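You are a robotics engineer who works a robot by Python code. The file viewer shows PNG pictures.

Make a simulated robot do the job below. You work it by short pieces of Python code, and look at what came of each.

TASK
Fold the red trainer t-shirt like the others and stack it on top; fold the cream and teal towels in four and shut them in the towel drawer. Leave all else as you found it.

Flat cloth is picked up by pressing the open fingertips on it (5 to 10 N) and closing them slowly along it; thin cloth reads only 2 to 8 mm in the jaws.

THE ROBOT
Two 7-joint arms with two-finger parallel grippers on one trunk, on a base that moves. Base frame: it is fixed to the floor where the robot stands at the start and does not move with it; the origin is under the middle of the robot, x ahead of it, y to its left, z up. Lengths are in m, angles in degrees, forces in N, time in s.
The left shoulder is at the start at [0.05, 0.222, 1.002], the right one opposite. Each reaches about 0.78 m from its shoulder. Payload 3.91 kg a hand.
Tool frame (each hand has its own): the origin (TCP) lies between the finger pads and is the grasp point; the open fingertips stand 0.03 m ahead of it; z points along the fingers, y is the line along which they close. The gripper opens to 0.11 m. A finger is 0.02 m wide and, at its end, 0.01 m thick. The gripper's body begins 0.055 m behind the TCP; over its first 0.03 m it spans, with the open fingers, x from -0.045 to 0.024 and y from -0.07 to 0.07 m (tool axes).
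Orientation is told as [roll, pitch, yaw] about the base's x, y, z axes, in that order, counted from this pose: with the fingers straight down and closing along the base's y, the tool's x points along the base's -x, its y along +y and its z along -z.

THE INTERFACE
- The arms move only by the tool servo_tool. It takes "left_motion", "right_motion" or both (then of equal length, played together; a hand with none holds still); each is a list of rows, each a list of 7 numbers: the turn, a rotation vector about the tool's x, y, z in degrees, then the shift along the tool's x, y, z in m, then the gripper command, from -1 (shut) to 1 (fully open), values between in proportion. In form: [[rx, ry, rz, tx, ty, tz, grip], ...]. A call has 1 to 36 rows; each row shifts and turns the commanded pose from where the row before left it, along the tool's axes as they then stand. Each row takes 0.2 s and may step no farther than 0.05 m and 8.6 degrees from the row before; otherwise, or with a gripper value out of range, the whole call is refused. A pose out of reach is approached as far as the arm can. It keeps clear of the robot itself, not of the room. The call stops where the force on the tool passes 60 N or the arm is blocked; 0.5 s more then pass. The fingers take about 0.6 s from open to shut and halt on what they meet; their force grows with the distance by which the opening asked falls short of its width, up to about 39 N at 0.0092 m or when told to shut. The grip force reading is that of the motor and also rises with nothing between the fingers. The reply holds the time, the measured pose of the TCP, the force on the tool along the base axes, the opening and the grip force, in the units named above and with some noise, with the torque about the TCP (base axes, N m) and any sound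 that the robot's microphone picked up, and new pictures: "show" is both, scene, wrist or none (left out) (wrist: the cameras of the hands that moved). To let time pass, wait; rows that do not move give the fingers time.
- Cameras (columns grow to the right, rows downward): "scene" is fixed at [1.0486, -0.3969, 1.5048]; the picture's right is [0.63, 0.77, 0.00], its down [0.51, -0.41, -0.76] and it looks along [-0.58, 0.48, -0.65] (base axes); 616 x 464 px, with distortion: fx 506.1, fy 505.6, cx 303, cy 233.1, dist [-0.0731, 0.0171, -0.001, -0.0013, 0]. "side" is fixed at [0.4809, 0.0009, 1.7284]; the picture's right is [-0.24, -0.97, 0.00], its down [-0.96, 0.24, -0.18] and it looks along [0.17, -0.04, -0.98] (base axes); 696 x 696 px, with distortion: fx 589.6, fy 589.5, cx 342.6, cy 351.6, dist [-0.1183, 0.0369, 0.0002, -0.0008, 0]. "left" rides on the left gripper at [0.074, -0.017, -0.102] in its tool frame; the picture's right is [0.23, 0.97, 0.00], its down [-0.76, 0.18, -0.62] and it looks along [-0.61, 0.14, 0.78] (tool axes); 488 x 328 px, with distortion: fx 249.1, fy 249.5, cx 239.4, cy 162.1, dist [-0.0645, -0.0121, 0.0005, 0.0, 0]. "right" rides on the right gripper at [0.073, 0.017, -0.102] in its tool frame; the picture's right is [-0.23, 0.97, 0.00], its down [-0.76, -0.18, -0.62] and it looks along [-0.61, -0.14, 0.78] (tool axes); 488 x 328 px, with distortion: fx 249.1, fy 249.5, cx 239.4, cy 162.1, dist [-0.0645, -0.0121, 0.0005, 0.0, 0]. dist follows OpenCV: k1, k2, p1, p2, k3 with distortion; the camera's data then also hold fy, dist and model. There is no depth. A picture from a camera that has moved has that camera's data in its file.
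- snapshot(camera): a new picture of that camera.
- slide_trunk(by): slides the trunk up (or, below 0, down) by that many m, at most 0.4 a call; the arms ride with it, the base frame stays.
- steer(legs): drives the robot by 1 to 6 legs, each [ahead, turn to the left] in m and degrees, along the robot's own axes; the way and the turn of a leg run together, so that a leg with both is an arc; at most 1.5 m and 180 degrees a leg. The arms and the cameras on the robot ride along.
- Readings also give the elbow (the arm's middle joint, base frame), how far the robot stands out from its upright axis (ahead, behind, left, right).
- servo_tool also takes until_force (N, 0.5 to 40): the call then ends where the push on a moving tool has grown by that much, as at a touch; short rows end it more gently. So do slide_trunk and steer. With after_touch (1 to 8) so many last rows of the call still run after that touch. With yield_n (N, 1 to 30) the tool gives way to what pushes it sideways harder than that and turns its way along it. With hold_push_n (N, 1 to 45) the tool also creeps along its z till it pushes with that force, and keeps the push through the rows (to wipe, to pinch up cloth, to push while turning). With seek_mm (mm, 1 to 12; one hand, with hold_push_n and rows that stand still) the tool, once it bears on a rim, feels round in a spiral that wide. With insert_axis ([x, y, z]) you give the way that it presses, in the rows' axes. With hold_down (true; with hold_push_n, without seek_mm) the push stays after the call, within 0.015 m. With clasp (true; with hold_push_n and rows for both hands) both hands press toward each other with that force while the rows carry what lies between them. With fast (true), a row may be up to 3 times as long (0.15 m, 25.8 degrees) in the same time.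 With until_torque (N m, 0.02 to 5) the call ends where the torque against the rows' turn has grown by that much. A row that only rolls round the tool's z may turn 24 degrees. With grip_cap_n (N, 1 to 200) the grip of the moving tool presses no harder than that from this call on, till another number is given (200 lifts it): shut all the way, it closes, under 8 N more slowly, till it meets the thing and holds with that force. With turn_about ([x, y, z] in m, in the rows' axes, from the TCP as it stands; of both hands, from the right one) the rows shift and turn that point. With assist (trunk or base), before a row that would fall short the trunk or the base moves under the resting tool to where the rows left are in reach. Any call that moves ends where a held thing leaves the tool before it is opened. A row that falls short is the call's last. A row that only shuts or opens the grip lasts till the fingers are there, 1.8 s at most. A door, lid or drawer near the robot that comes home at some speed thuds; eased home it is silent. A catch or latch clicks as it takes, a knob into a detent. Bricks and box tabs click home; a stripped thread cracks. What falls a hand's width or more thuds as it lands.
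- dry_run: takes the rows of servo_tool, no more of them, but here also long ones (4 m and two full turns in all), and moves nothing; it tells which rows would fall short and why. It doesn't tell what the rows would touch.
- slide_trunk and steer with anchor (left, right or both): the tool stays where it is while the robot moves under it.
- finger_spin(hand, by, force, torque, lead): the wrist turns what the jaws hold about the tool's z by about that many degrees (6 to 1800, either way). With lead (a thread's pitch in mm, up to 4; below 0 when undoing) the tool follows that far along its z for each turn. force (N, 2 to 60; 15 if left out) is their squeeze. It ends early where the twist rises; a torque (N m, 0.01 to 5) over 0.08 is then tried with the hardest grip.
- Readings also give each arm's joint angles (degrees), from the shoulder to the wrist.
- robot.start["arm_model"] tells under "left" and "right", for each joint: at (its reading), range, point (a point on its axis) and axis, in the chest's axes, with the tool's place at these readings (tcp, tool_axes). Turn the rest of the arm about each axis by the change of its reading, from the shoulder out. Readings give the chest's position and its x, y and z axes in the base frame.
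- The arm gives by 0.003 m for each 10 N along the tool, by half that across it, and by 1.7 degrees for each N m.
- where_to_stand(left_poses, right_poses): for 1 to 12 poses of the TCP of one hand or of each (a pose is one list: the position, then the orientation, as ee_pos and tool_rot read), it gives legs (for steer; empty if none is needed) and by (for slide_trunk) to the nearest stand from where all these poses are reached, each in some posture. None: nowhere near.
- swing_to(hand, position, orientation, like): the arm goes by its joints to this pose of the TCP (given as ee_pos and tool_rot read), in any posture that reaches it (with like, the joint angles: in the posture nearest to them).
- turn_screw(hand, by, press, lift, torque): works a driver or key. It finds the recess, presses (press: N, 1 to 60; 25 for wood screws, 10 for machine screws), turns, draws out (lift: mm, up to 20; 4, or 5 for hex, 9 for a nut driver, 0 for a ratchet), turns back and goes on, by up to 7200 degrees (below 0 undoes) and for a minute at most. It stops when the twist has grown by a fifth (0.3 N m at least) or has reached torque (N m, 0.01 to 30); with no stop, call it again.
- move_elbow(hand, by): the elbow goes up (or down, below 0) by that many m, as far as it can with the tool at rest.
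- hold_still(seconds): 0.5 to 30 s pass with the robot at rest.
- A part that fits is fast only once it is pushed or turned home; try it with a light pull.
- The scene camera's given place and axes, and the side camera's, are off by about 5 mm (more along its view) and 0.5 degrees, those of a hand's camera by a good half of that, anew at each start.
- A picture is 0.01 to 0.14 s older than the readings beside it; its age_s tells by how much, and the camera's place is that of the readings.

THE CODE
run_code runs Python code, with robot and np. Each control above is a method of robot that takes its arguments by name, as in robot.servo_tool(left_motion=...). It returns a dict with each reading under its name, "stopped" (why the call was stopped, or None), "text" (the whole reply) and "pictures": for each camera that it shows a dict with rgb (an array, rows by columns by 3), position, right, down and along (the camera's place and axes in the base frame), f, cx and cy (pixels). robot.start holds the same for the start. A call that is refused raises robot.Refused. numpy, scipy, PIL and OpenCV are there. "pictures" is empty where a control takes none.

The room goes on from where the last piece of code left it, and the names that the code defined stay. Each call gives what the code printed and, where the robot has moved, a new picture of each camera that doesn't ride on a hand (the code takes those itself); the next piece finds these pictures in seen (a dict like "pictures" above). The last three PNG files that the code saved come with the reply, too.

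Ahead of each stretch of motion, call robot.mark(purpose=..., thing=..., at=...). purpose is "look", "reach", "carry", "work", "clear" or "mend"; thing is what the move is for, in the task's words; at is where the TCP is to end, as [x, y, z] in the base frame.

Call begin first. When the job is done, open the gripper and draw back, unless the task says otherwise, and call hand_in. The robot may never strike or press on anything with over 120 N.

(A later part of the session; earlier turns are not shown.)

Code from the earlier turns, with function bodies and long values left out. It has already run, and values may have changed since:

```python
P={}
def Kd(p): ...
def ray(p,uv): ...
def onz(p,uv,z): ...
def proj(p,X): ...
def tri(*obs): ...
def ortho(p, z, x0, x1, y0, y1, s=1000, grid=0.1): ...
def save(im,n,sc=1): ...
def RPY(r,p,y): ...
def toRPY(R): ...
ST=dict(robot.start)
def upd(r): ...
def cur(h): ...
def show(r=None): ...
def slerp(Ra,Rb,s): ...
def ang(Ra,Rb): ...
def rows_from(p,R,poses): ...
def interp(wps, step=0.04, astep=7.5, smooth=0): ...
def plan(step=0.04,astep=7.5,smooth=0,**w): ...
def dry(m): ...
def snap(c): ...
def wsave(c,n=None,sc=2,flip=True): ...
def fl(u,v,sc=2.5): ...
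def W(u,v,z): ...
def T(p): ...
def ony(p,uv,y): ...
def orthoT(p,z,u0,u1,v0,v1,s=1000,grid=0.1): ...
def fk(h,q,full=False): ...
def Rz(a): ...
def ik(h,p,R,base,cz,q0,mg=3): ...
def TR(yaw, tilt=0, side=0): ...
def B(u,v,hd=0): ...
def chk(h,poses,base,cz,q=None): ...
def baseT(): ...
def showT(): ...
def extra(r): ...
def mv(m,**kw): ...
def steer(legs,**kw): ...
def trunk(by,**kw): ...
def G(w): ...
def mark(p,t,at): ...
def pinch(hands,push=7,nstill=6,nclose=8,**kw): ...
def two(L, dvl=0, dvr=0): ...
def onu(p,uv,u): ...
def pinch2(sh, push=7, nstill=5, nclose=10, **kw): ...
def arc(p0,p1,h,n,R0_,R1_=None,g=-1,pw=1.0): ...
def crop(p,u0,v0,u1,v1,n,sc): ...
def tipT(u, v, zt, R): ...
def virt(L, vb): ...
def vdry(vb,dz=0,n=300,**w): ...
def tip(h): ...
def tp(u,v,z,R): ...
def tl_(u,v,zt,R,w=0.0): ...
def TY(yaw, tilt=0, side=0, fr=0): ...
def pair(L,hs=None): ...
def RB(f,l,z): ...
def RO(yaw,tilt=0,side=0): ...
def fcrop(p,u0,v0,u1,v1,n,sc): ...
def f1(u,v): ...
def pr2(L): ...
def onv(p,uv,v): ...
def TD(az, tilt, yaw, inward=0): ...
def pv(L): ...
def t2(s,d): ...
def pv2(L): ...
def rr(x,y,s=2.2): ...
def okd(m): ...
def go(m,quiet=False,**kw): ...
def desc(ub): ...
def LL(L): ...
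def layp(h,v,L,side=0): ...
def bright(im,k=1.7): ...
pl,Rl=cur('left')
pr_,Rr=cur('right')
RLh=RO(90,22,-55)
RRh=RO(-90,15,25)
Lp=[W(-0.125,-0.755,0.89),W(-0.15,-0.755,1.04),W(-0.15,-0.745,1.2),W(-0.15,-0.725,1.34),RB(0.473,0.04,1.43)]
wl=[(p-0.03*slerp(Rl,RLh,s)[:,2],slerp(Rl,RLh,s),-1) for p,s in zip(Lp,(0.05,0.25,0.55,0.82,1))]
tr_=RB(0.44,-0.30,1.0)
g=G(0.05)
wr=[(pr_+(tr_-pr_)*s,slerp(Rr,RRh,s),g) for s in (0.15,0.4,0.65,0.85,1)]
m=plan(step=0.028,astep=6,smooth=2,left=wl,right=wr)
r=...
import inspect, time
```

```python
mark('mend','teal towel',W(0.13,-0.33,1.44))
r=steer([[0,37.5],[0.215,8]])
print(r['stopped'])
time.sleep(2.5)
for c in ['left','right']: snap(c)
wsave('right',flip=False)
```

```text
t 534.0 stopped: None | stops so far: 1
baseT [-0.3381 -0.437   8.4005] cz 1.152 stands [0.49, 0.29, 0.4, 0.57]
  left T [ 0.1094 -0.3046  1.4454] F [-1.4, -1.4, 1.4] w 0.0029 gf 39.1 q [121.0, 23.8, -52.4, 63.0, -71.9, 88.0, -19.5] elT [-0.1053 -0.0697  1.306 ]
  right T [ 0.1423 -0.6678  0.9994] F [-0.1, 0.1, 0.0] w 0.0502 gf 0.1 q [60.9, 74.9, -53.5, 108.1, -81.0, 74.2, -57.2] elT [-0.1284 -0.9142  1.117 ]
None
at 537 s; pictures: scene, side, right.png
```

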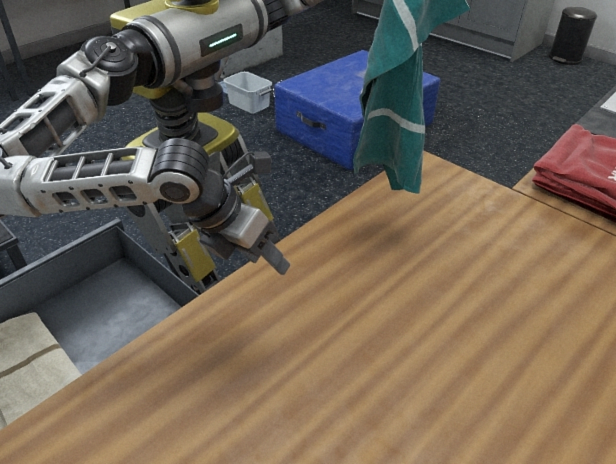

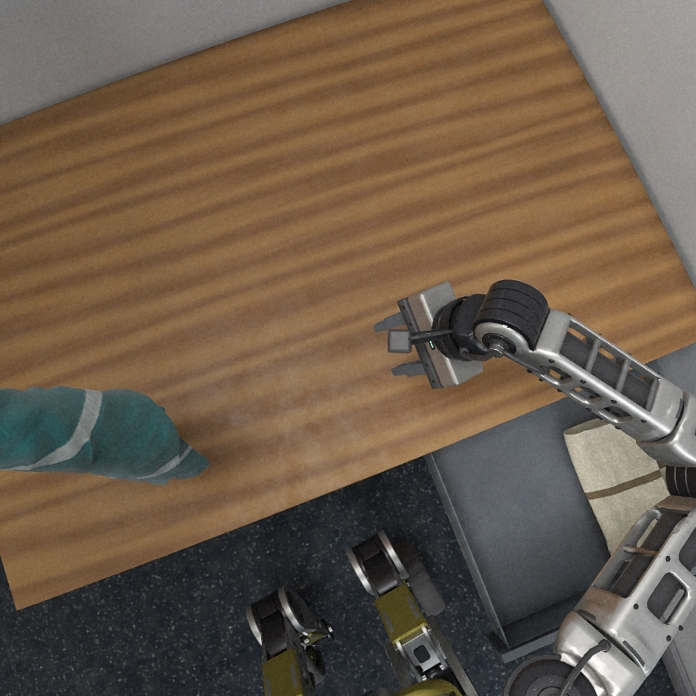

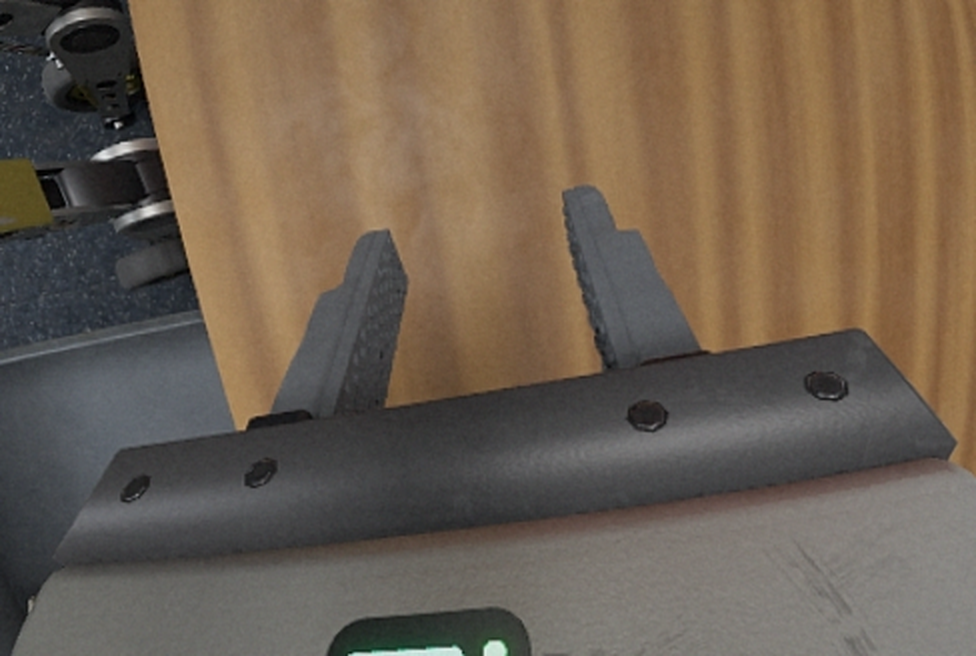

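```python
Rr=TR(-90,0,85)
m=plan(right=[(W(0.11,-0.58,1.0),Rr,G(0.055))])
if okd(m):
    mark('mend','teal towel',W(0.11,-0.58,1.0))
    r=mv(m)
    time.sleep(3)
    for c in ['scene','side','right']: snap(c)
    wsave('right',flip=False); crop(P['scene'],280,0,520,240,'sc.png',3.5)
else: dry(m)
```

```text
t 544.1 stopped: None | right joints allow a turn about the tool's z of: [290.0, -110.0] | stops so far: 1
baseT [-0.3376 -0.4369  8.5005] cz 1.152 stands [0.49, 0.29, 0.4, 0.56]
  left T [ 0.1096 -0.3044  1.4455] F [-2.3, -2.9, -0.5] w 0.0029 gf 38.5 q [121.0, 23.8, -52.4, 63.0, -71.9, 88.0, -19.5] elT [-0.1052 -0.0687  1.306 ]
  right T [ 0.1093 -0.5797  1.0005] F [-0.9, -0.8, -0.3] w 0.0562 gf 0.1 q [32.0, 69.1, -44.5, 99.8, -20.7, 57.3, -95.0] elT [-0.1405 -0.9066  1.058 ]
at 544 s; pictures: scene, side, right.png, sc.png
```

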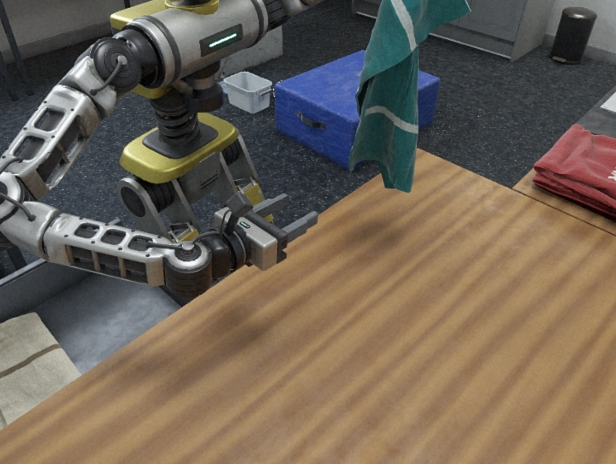

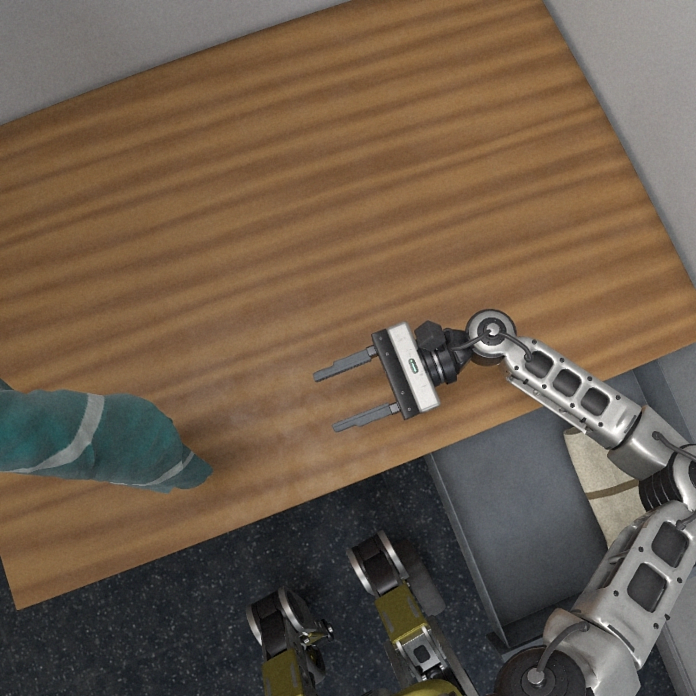

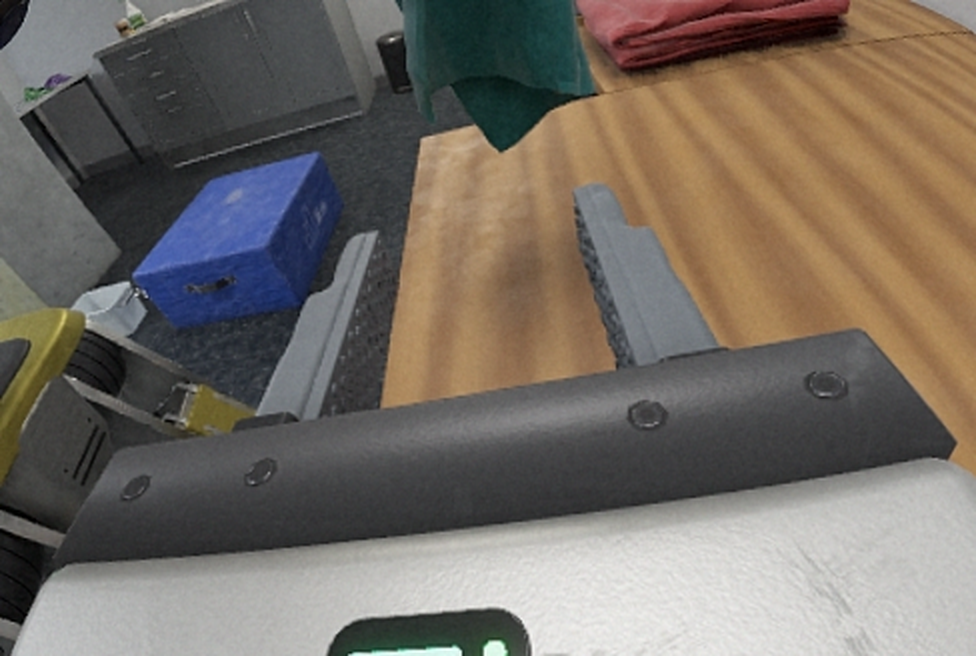

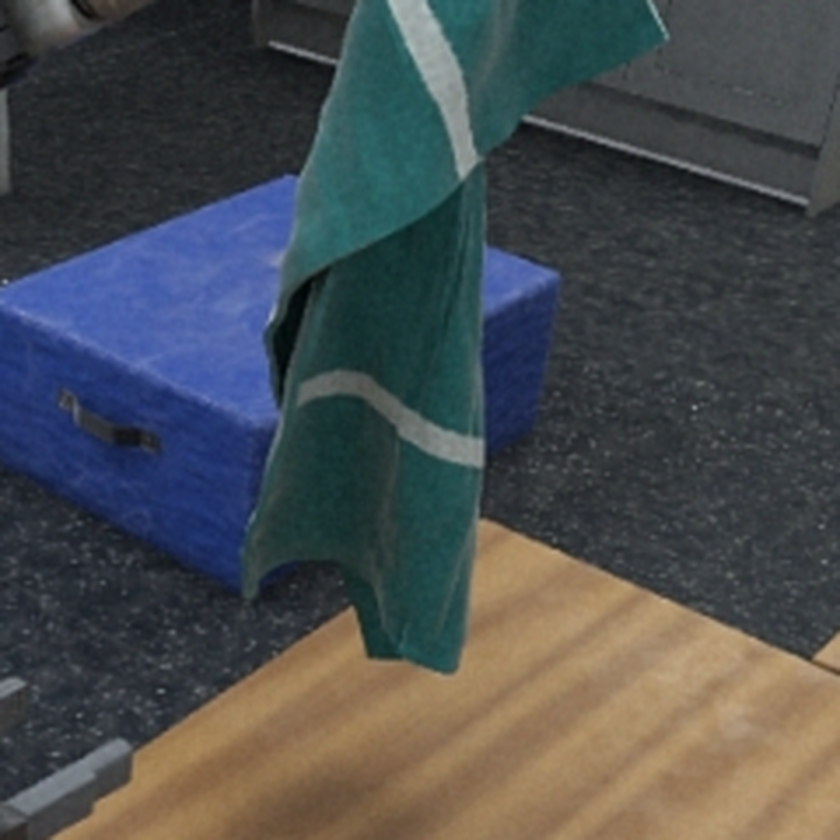

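```python
for c in ['scene','side','right']: snap(c)
crop(P['right'],170,0,330,100,'r.png',6); crop(P['scene'],330,90,450,210,'sc.png',7); crop(P['side'],0,350,260,530,'sd.png',3.5)
for a,b in [((214,60),(351.4,171.4)),((251,76),(385.1,188)),((297,47),(410.9,192))]:
    X,e=tri((P['right'],a),(P['scene'],b)); print(T(X),e, proj(P['side'],X))
```

```text
[ 0.0786 -0.3808  0.9764] [0.0029, 0.0029] [207.2154 479.3173]
[ 0.113  -0.3099  0.916 ] [0.0007, 0.0007] [160.7643 471.9667]
[ 0.1826 -0.3298  0.9516] [0.0003, 0.0003] [150.3465 417.5869]
at 544 s; pictures: r.png, sc.png, sd.png
```

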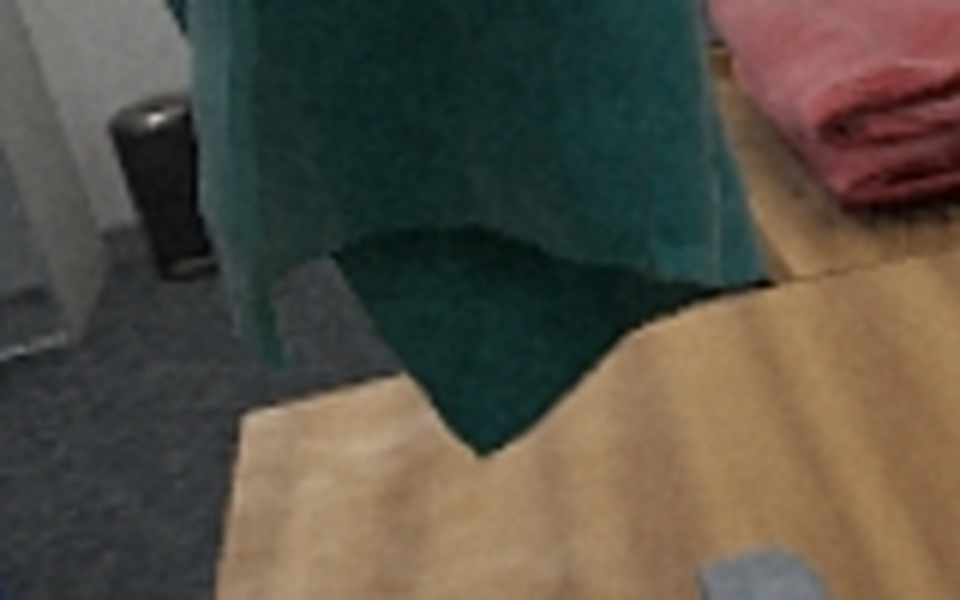

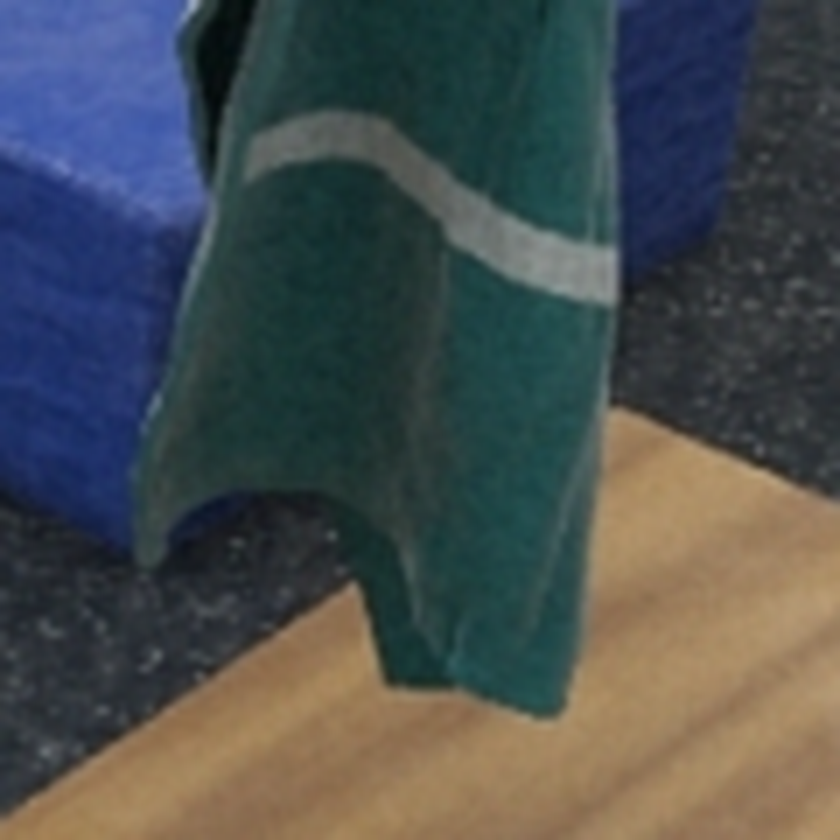

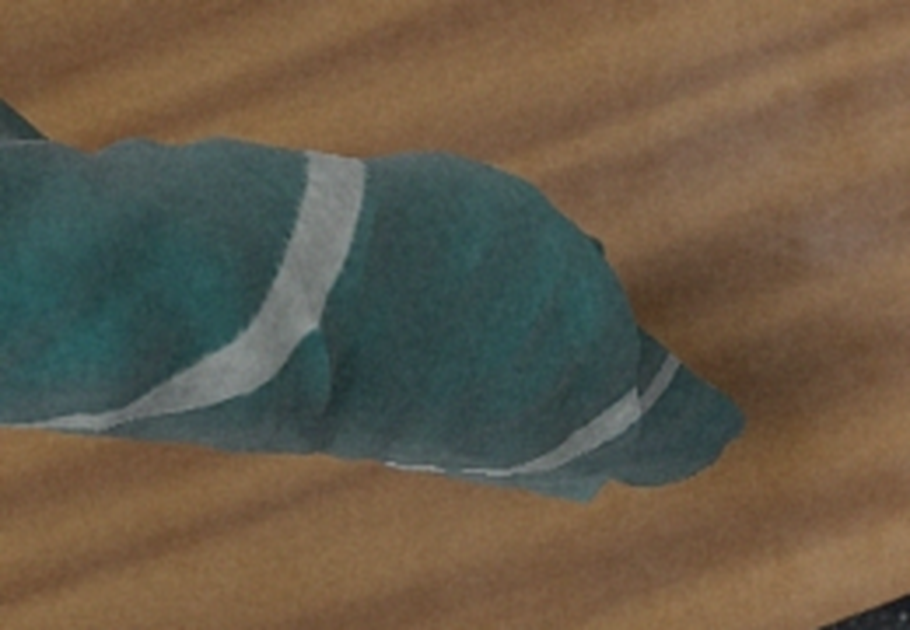

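```python
def tealmask(im):
    a=im.astype(int); return (a[...,1]-a[...,0]>14)&(a[...,2]-a[...,0]>8)&(a[...,1]>=a[...,2]-6)
for i in range(4):
    upd(robot.hold_still(seconds=1.3))
    for c in ['scene','side','right']: snap(c)
    M=tealmask(P['side']['rgb'])[440:510,150:260]; ys,xs=np.nonzero(M); k=np.argsort(xs)[-6:]
    print(ST.get('time'),xs[k].mean()+150,ys[k].mean()+440)
crop(P['right'],170,0,330,100,'r.png',6); crop(P['scene'],330,90,450,210,'sc.png',7); crop(P['side'],130,410,250,510,'sd.png',7)
```

```text
545.7 207.33333333333334 472.6666666666667
547.6 207.33333333333334 472.5
549.0 205.33333333333334 472.5
550.3 205.33333333333334 470.8333333333333
at 550 s; pictures: scene, side, r.png, sc.png, sd.png
```

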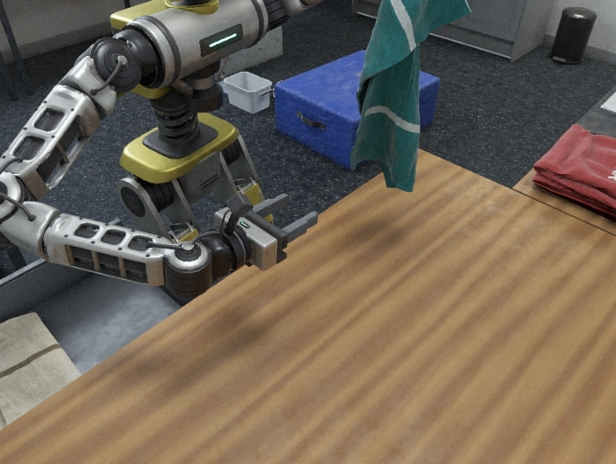

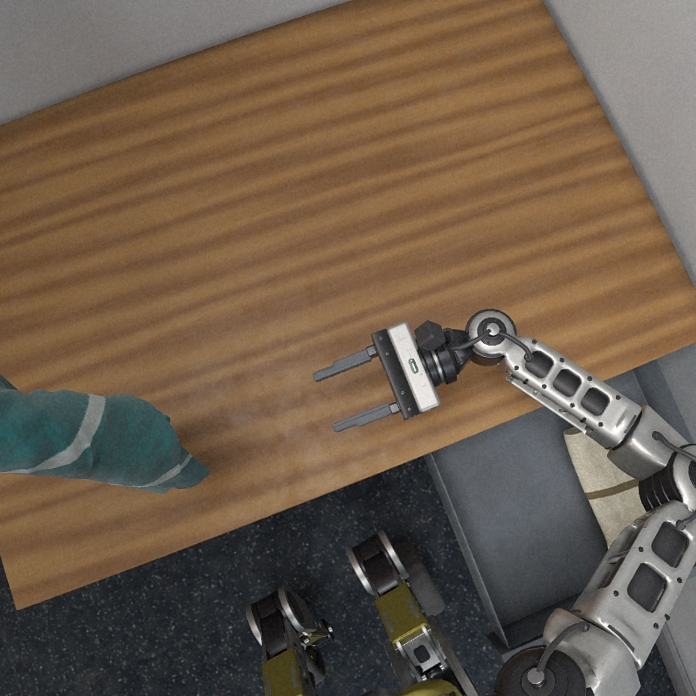

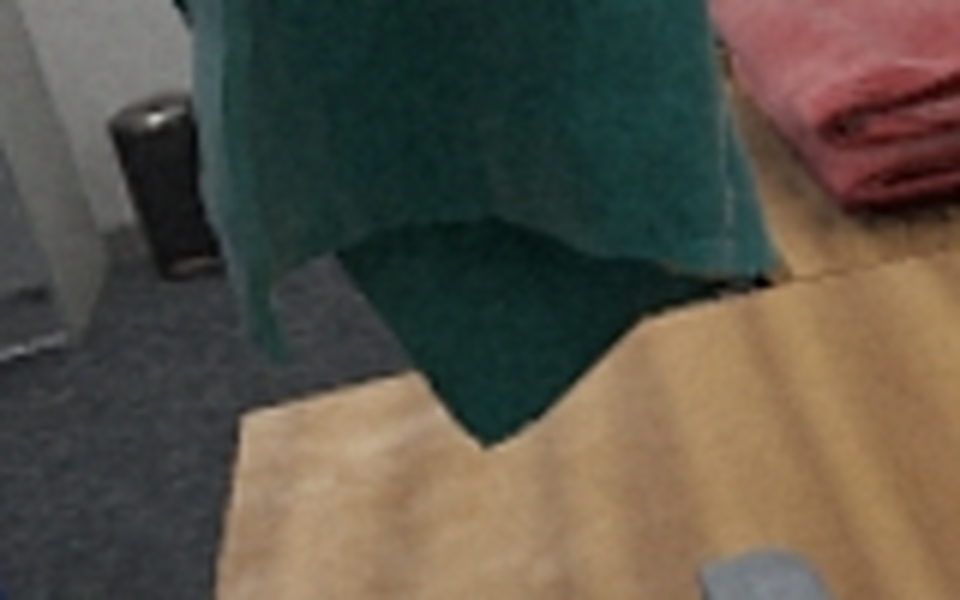

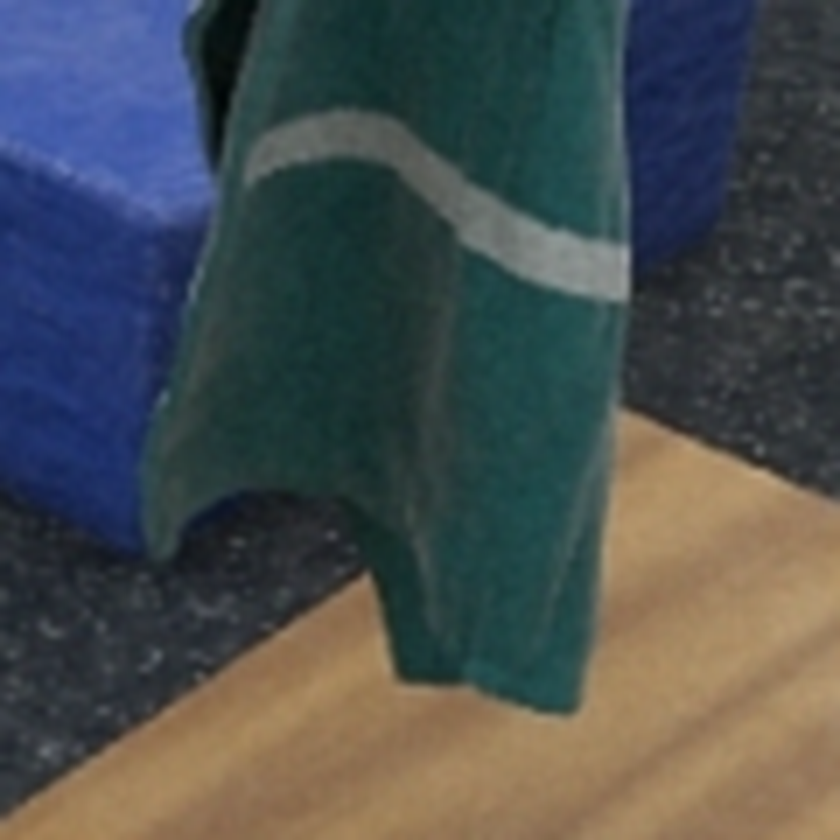

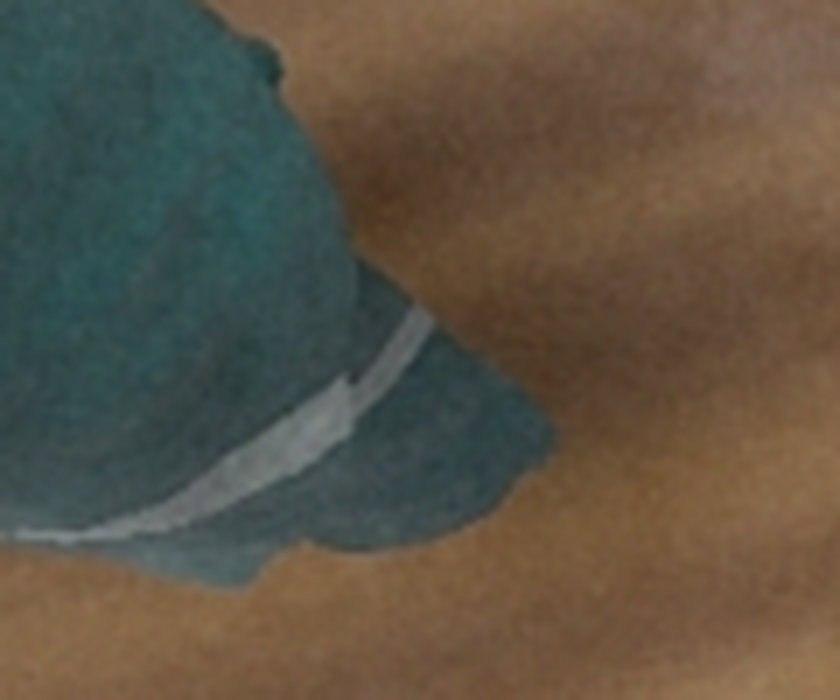

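```python
fr=lambda x,y:(x/6+170-0.5,y/6-0.5); fs=lambda x,y:(x/7+330-0.5,y/7+90-0.5); fd=lambda x,y:(x/7+130-0.5,y/7+410-0.5)
X,e=tri((P['right'],fr(278,360)),(P['scene'],fs(162,558)),(P['side'],fd(556,440))); print('corner',T(X),e)
X2,e=tri((P['right'],fr(278,360)),(P['side'],fd(556,440))); print(T(X2),e)
X3,e=tri((P['scene'],fs(162,558)),(P['side'],fd(556,440))); print(T(X3),e)
S,e=tri((P['scene'],fs(248,180)),(P['side'],fd(428,312))); print('stripe end',T(S),e,np.linalg.norm(S-X))
# short edge: match side-curve points to the scene curve
import itertools
sc_curve=np.array([(162,558),(178,545),(185,520),(210,505),(250,492),(300,492),(345,500),(400,545)],float)
sc_d=np.concatenate([np.linspace(a,b,10) for a,b in zip(sc_curve[:-1],sc_curve[1:])])
for q in [(520,475),(480,515),(430,542),(380,551),(310,542)]:
    best=min(((tri((P['scene'],fs(*s)),(P['side'],fd(*q))),s) for s in sc_d),key=lambda t:t[0][1][0])
    print(q,T(best[0][0]),best[0][1],best[1],(proj(P['right'],best[0][0])-[170,0])*6)
print('left tip',T(tip('left')))
```

```text
corner [ 0.0837 -0.3859  0.9817] [0.0037, 0.0024, 0.0023]
[ 0.083  -0.3874  0.9816] [0.0028, 0.0028]
[ 0.0862 -0.3868  0.9843] [0.0008, 0.0008]
stripe end [ 0.1073 -0.3986  1.1058] [0.0048, 0.0048] 0.126905498228622
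(520, 475) [ 0.0823 -0.3782  0.9799] [0.0, 0.0] [167.3333 553.6667] [289.1553 343.5568]
(480, 515) [ 0.0782 -0.3682  0.976 ] [0.0, 0.0] [178. 545.] [277.6536 348.5623]
(430, 542) [ 0.0767 -0.3593  0.9812] [0.0001, 0.0001] [196.1111 513.3333] [265.5804 310.1639]
(380, 551) [ 0.0781 -0.3506  0.9814] [0.0003, 0.0003] [218.8889 502.1111] [273.8049 293.1311]
(310, 542) [ 0.0844 -0.3388  0.9819] [0.0003, 0.0003] [266.6667 492.    ] [304.166  265.2593]
left tip [ 0.1242 -0.3252  1.4296]
at 550 s; pictures: none, as the robot has not moved
```

```python
Rr=TR(-90,0,88)
goal=W(0.083,-0.385,0.995)
m=plan(step=0.03,right=[(W(0.085,-0.47,0.995),Rr,G(0.055)),(goal,Rr,G(0.05))])
if okd(m):
    mark('mend','teal towel',goal)
    r=mv(m)
    for c in ['scene','side','right']: snap(c)
    wsave('right',flip=False); crop(P['scene'],280,70,450,230,'sc.png',5); crop(P['side'],130,380,330,530,'sd.png',4.5)
else: dry(m)
```

```text
t 552.8 stopped: None | right joints allow a turn about the tool's z of: [340.0, -110.0] | stops so far: 1
baseT [-0.3376 -0.4369  8.5005] cz 1.1514 stands [0.49, 0.29, 0.4, 0.49]
  left T [ 0.1097 -0.3043  1.4455] F [-0.2, -2.0, -0.4] w 0.0029 gf 38.8 q [121.1, 23.7, -52.4, 62.8, -71.9, 88.1, -19.5] elT [-0.1053 -0.0697  1.306 ]
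  right T [ 0.084  -0.3853  0.9945] F [-1.5, -0.3, -0.1] w 0.0502 gf 0.1 q [44.4, 45.6, -61.9, 107.9, -39.1, 27.9, -81.8] elT [-0.0667 -0.822   1.    ]
at 553 s; pictures: scene, side, right.png, sc.png, sd.png
```

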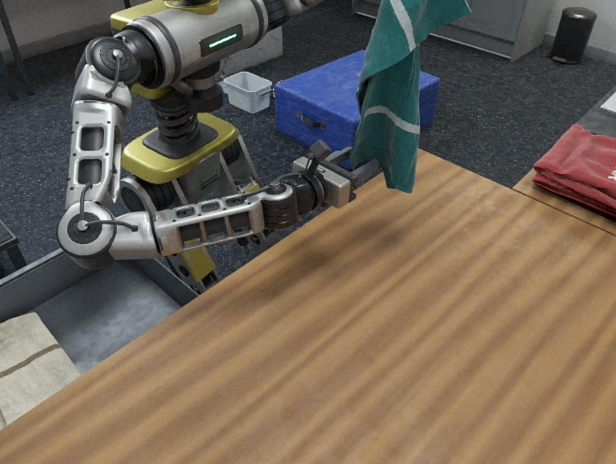

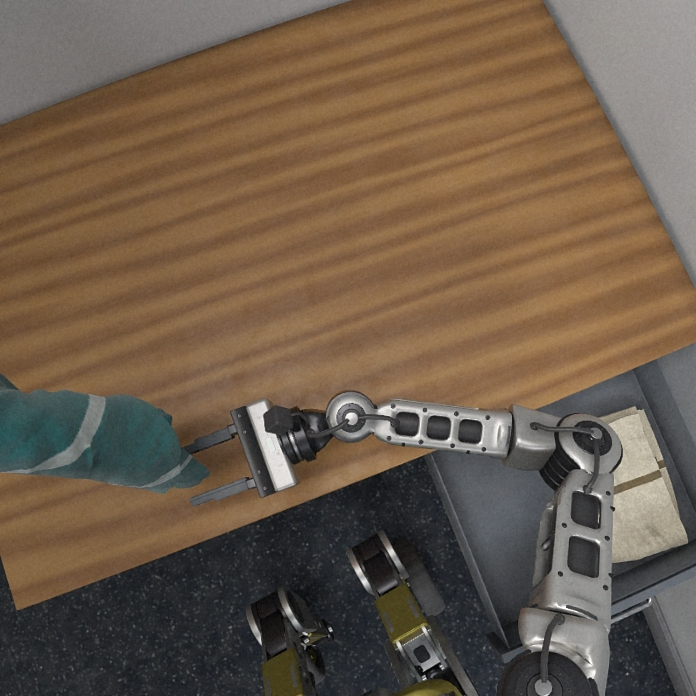

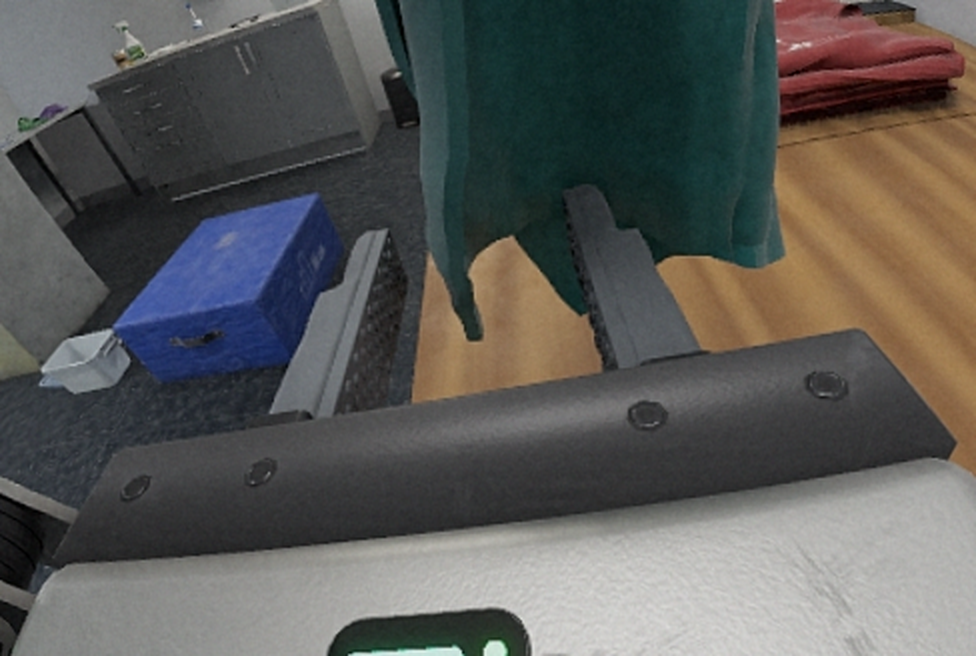

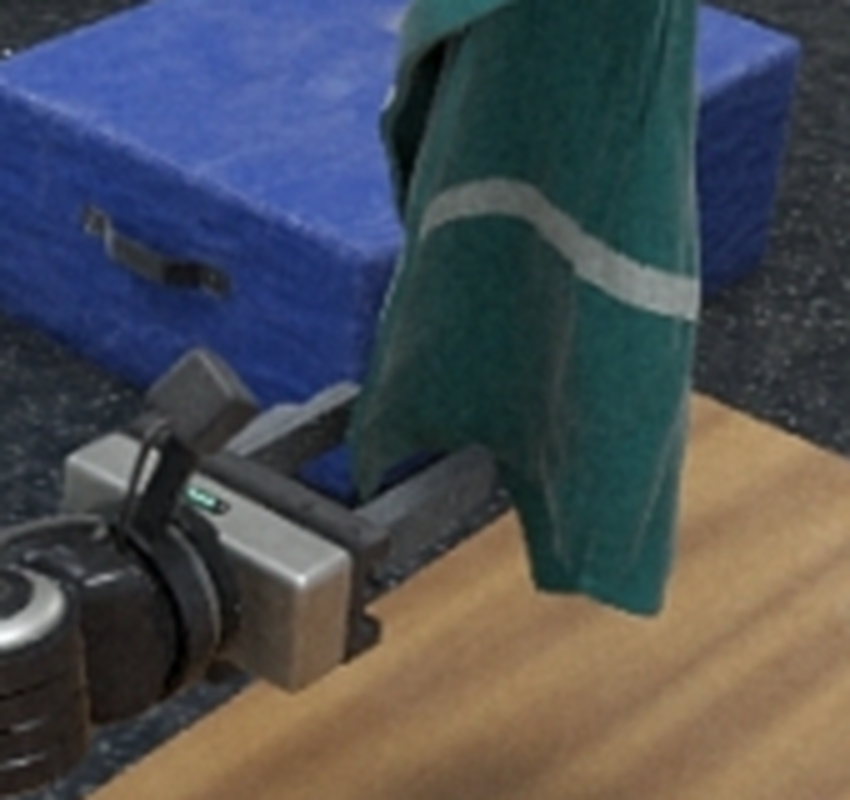

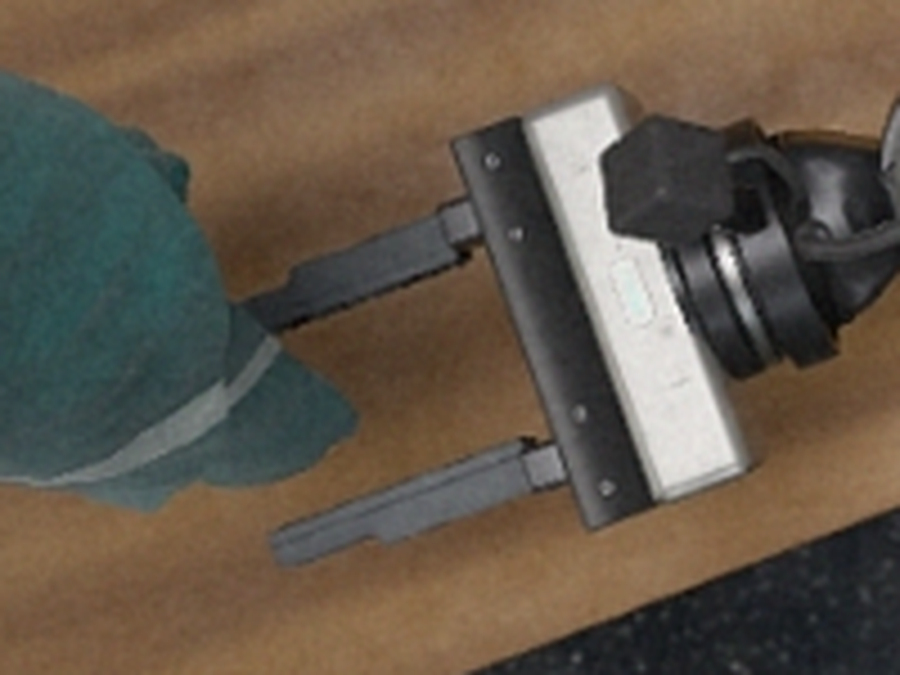

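```python
X,e=tri((P['right'],(474/2-.5,340/2-.5)),(P['side'],(358/4.5+129.5,420/4.5+379.5)))
p,R=cur('right'); loc=R.T@(X-p); print(T(X),e,'tool',loc)
want=np.array([-0.011,0,-0.001]); d=R@(loc-want); print('shift',d)
if np.linalg.norm(d)<0.012:
    d=d if np.linalg.norm(d)>0.003 else d*0
    t=R.T@d
    m={'right_motion':[[0,0,0,*map(float,t/2),G(0.04)],[0,0,0,*map(float,t/2),G(0.025)],[0,0,0,0,0,0,G(0.01)],[0,0,0,0,0,0,-1],[0,0,0,0,0,0,-1],[0,0,0,0,0,0,-1]]}
    r=mv(m); snap('right'); wsave('right',flip=False)
```

```text
[ 0.0826 -0.3888  0.9873] [0.0024, 0.0024] tool [-0.0074 -0.0014 -0.0032]
shift [-0.0012 -0.0023  0.0037]
t 559.3 stopped: None | right joints allow a turn about the tool's z of: [340.0, -110.0] | stops so far: 1
baseT [-0.3376 -0.4369  8.5005] cz 1.1514 stands [0.49, 0.29, 0.4, 0.5]
  left T [ 0.1096 -0.3043  1.4455] F [-0.3, -2.1, -0.4] w 0.0029 gf 39.1 q [121.1, 23.7, -52.4, 62.8, -71.9, 88.1, -19.5] elT [-0.1053 -0.0697  1.306 ]
  right T [ 0.0821 -0.3875  0.9981] F [-1.7, -0.8, -0.5] w 0.0036 gf 13.2 q [44.7, 46.4, -61.9, 108.8, -39.1, 27.7, -81.2] elT [-0.067 -0.825  1.003]
at 559 s; pictures: scene, side, right.png
```

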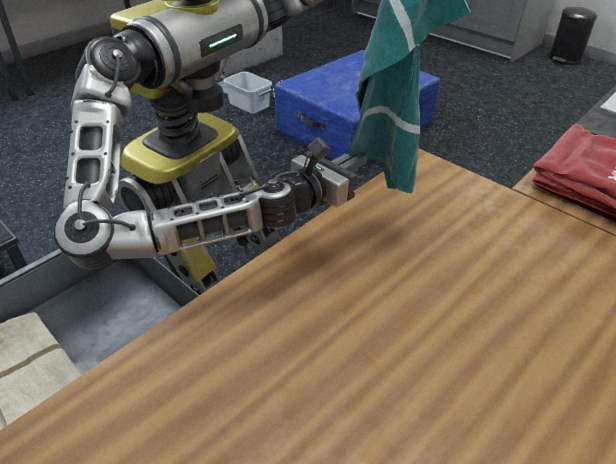

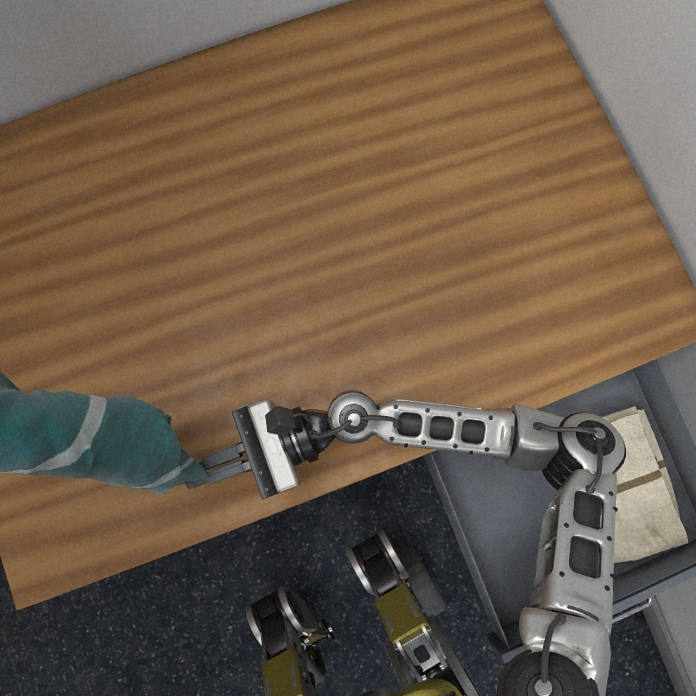

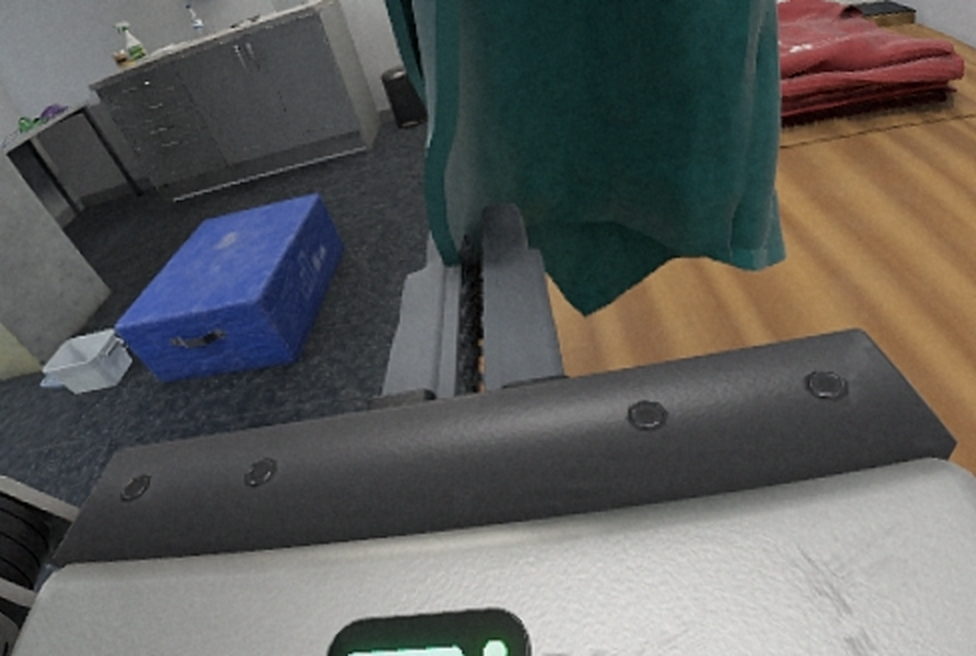

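```python
upd(robot.hold_still(seconds=0.5)); print(ST['right_width'],ST['right_grasp_force'])
def swap(tl,sd,ut=0.19,vt=-0.35):
    RRf=TR(-90,tl,sd); RR1=TR(-90,5,70); RR2=TR(-90,12,50); RR3=TR(-90,tl*0.8,sd+5)
    L0=cur('left')[1]; LLf=TR(90,0,-85)
    Ls=[slerp(L0,LLf,s) for s in (0.15,0.4,0.75,1)]
    lt=[(0.13,-0.24,1.39),(0.15,-0.17,1.24),(0.17,-0.21,1.08),(ut-0.01,vt+0.07,1.005)]
    rt=[(0.10,-0.44,1.06),(0.13,-0.52,1.21),(0.17,-0.46,1.36),(ut,vt,1.42)]
    Rs=[RR1,RR2,RR3,RRf]
    print([round(float(np.linalg.norm(np.array(a)-b)),3) for a,b in zip(lt,rt)])
    return plan(step=0.03,smooth=2,left=[(tp(*a,R),R,-1) for a,R in zip(lt,Ls)],right=[(tp(*a,R),R,-1) for a,R in zip(rt,Rs)])
for tl,sd in [(25,25),(30,35),(25,45),(40,25)]:
    m=swap(tl,sd); print(tl,sd,len(m['left_motion']),robot.dry_run(**m)['text'][:400])
```

```text
0.0036 13.3
[0.387, 0.352, 0.375, 0.421]
25 25 21 right hand would fall short: row 20, 21 (row 20: the arm is stretched; short by 0.006 m and 0.0 degrees; the last pose is in reach with the trunk moved by 0.05 m; with assist the robot looks for a place from which the rows are in reach)
[0.387, 0.352, 0.375, 0.421]
30 35 21 every row is in reach
[0.387, 0.352, 0.375, 0.421]
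25 45 21 every row is in reach
[0.387, 0.352, 0.375, 0.421]
40 25 21 every row is in reach
at 560 s; pictures: scene, side
```

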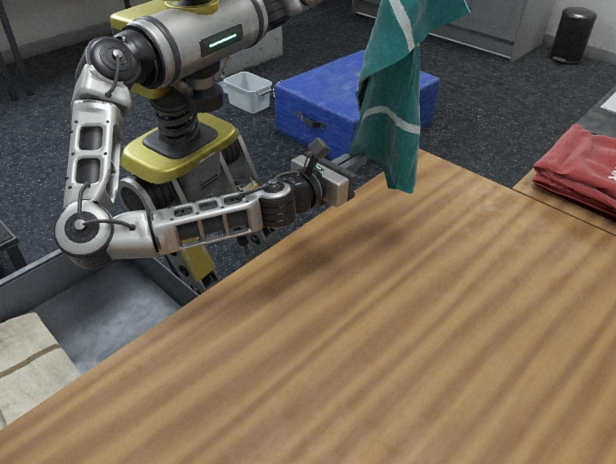

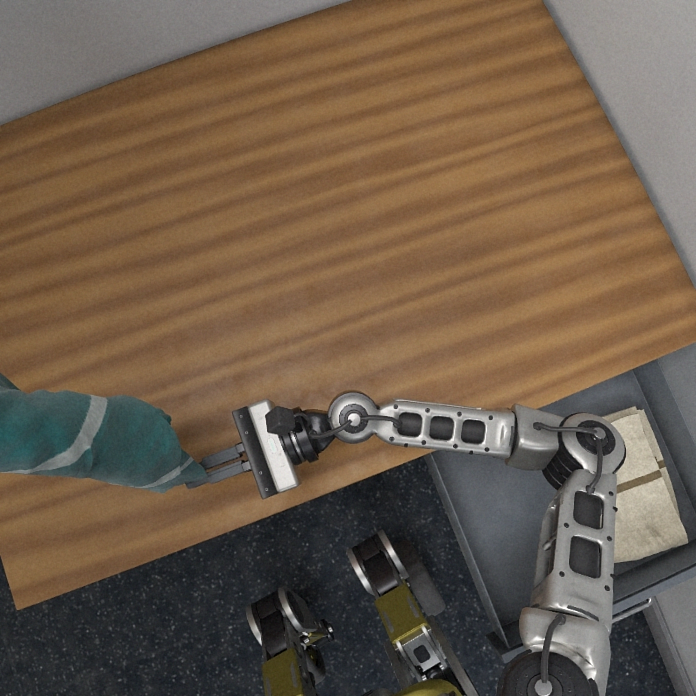

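```python
r=mv({'right_motion':[[0,0,0,0,0,0,-1]]*2},grip_cap_n=200); print(r['text'][:600])
```

```text
t 560.3 stopped: None | right joints allow a turn about the tool's z of: [340.0, -110.0] | stops so far: 1
baseT [-0.3376 -0.4369  8.5005] cz 1.1514 stands [0.49, 0.29, 0.4, 0.5]
  left T [ 0.1097 -0.3043  1.4455] F [-0.3, -2.0, -0.4] w 0.0029 gf 39.1 q [121.1, 23.7, -52.4, 62.8, -71.9, 88.1, -19.6] elT [-0.1053 -0.0697  1.306 ]
  right T [ 0.0822 -0.3875  0.9981] F [-1.7, -0.8, -0.6] w 0.0036 gf 13.1 q [44.7, 46.4, -61.9, 108.8, -39.1, 27.7, -81.2] elT [-0.067 -0.825  1.003]
time: 560.3
left_ee_pos: [0.515, 0.2533, 1.4455]
left_tool_rot: [-22.3, 55.1, 105.2]
left_force: [-0.3, -2.0, -0.4]
left_mean force: [-0.29, -2.02, -0.45]
left_wrist_torque: [0.24, 0.17, 0.18]
left_width: 0.0029
left_grasp_force: 39.1
left_joint angles: [121.1, 23.7, -52.4, 62.8, -71.9, 88.1, -19.6]
left_elbow: [0.273, 0.46, 1.306]
right_ee_pos: [0.4978, 0.1674, 0.9981]
right_tool_rot: [3.1, 88.0, -80.1]
right_force: [-1.7, -0.8, -0.6]
right_mean force: [-1.7, -0.79, -0.51]
right_wrist_torque: [0.3, -0.06, -0.2]
right_width: 0.0036
right_grasp_force: 13.1
right_joint angles: [44.7, 46.4, -61.9
at 560 s; pictures: scene, side
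```

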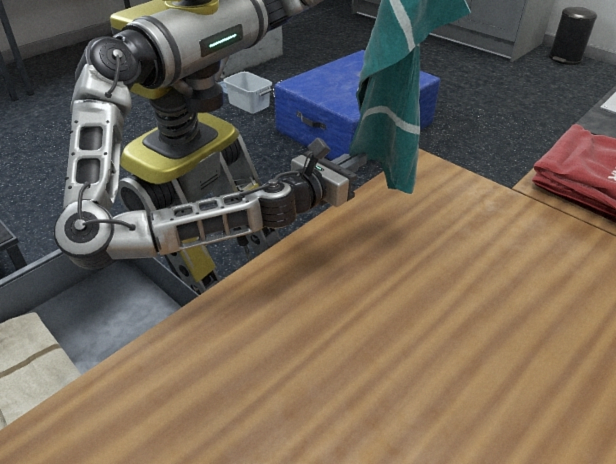

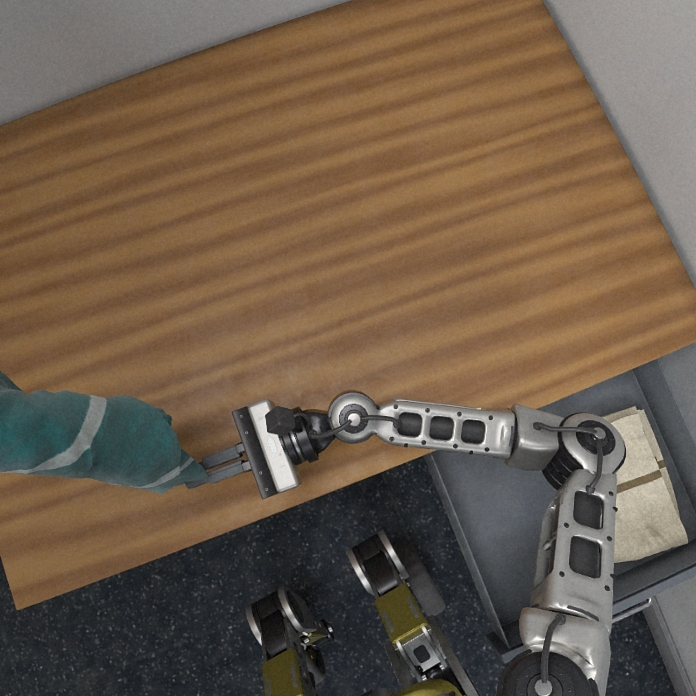

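```python
m=swap(30,32)
if okd(m):
    mark('mend','teal towel',W(0.19,-0.35,1.44))
    r=mv(m)
    for c in ['left','right']: snap(c)
    wsave('right',flip=False); wsave('left',flip=False)
else: dry(m)
```

```text
[0.387, 0.352, 0.375, 0.421]
t 565.0 stopped: None | left joints allow a turn about the tool's z of: [90.0, -280.0] | right joints allow a turn about the tool's z of: [200.0, -140.0] | stops so far: 1
baseT [-0.3376 -0.4369  8.5005] cz 1.1528 stands [0.61, 0.29, 0.42, 0.29]
  left T [ 0.1793 -0.2508  1.009 ] F [-2.3, 0.2, 4.5] w 0.0029 gf 39.8 q [55.5, 27.1, -41.2, 55.9, -47.2, 85.5, -84.6] elT [-0.109  -0.0511  1.012 ]
  right T [ 0.1749 -0.3631  1.4403] F [0.0, 0.6, -5.3] w 0.0038 gf 13.5 q [137.1, -1.3, -78.5, 27.7, -75.9, 92.5, -33.4] elT [-0.0616 -0.5919  1.373 ]
at 565 s; pictures: scene, side, right.png, left.png
```

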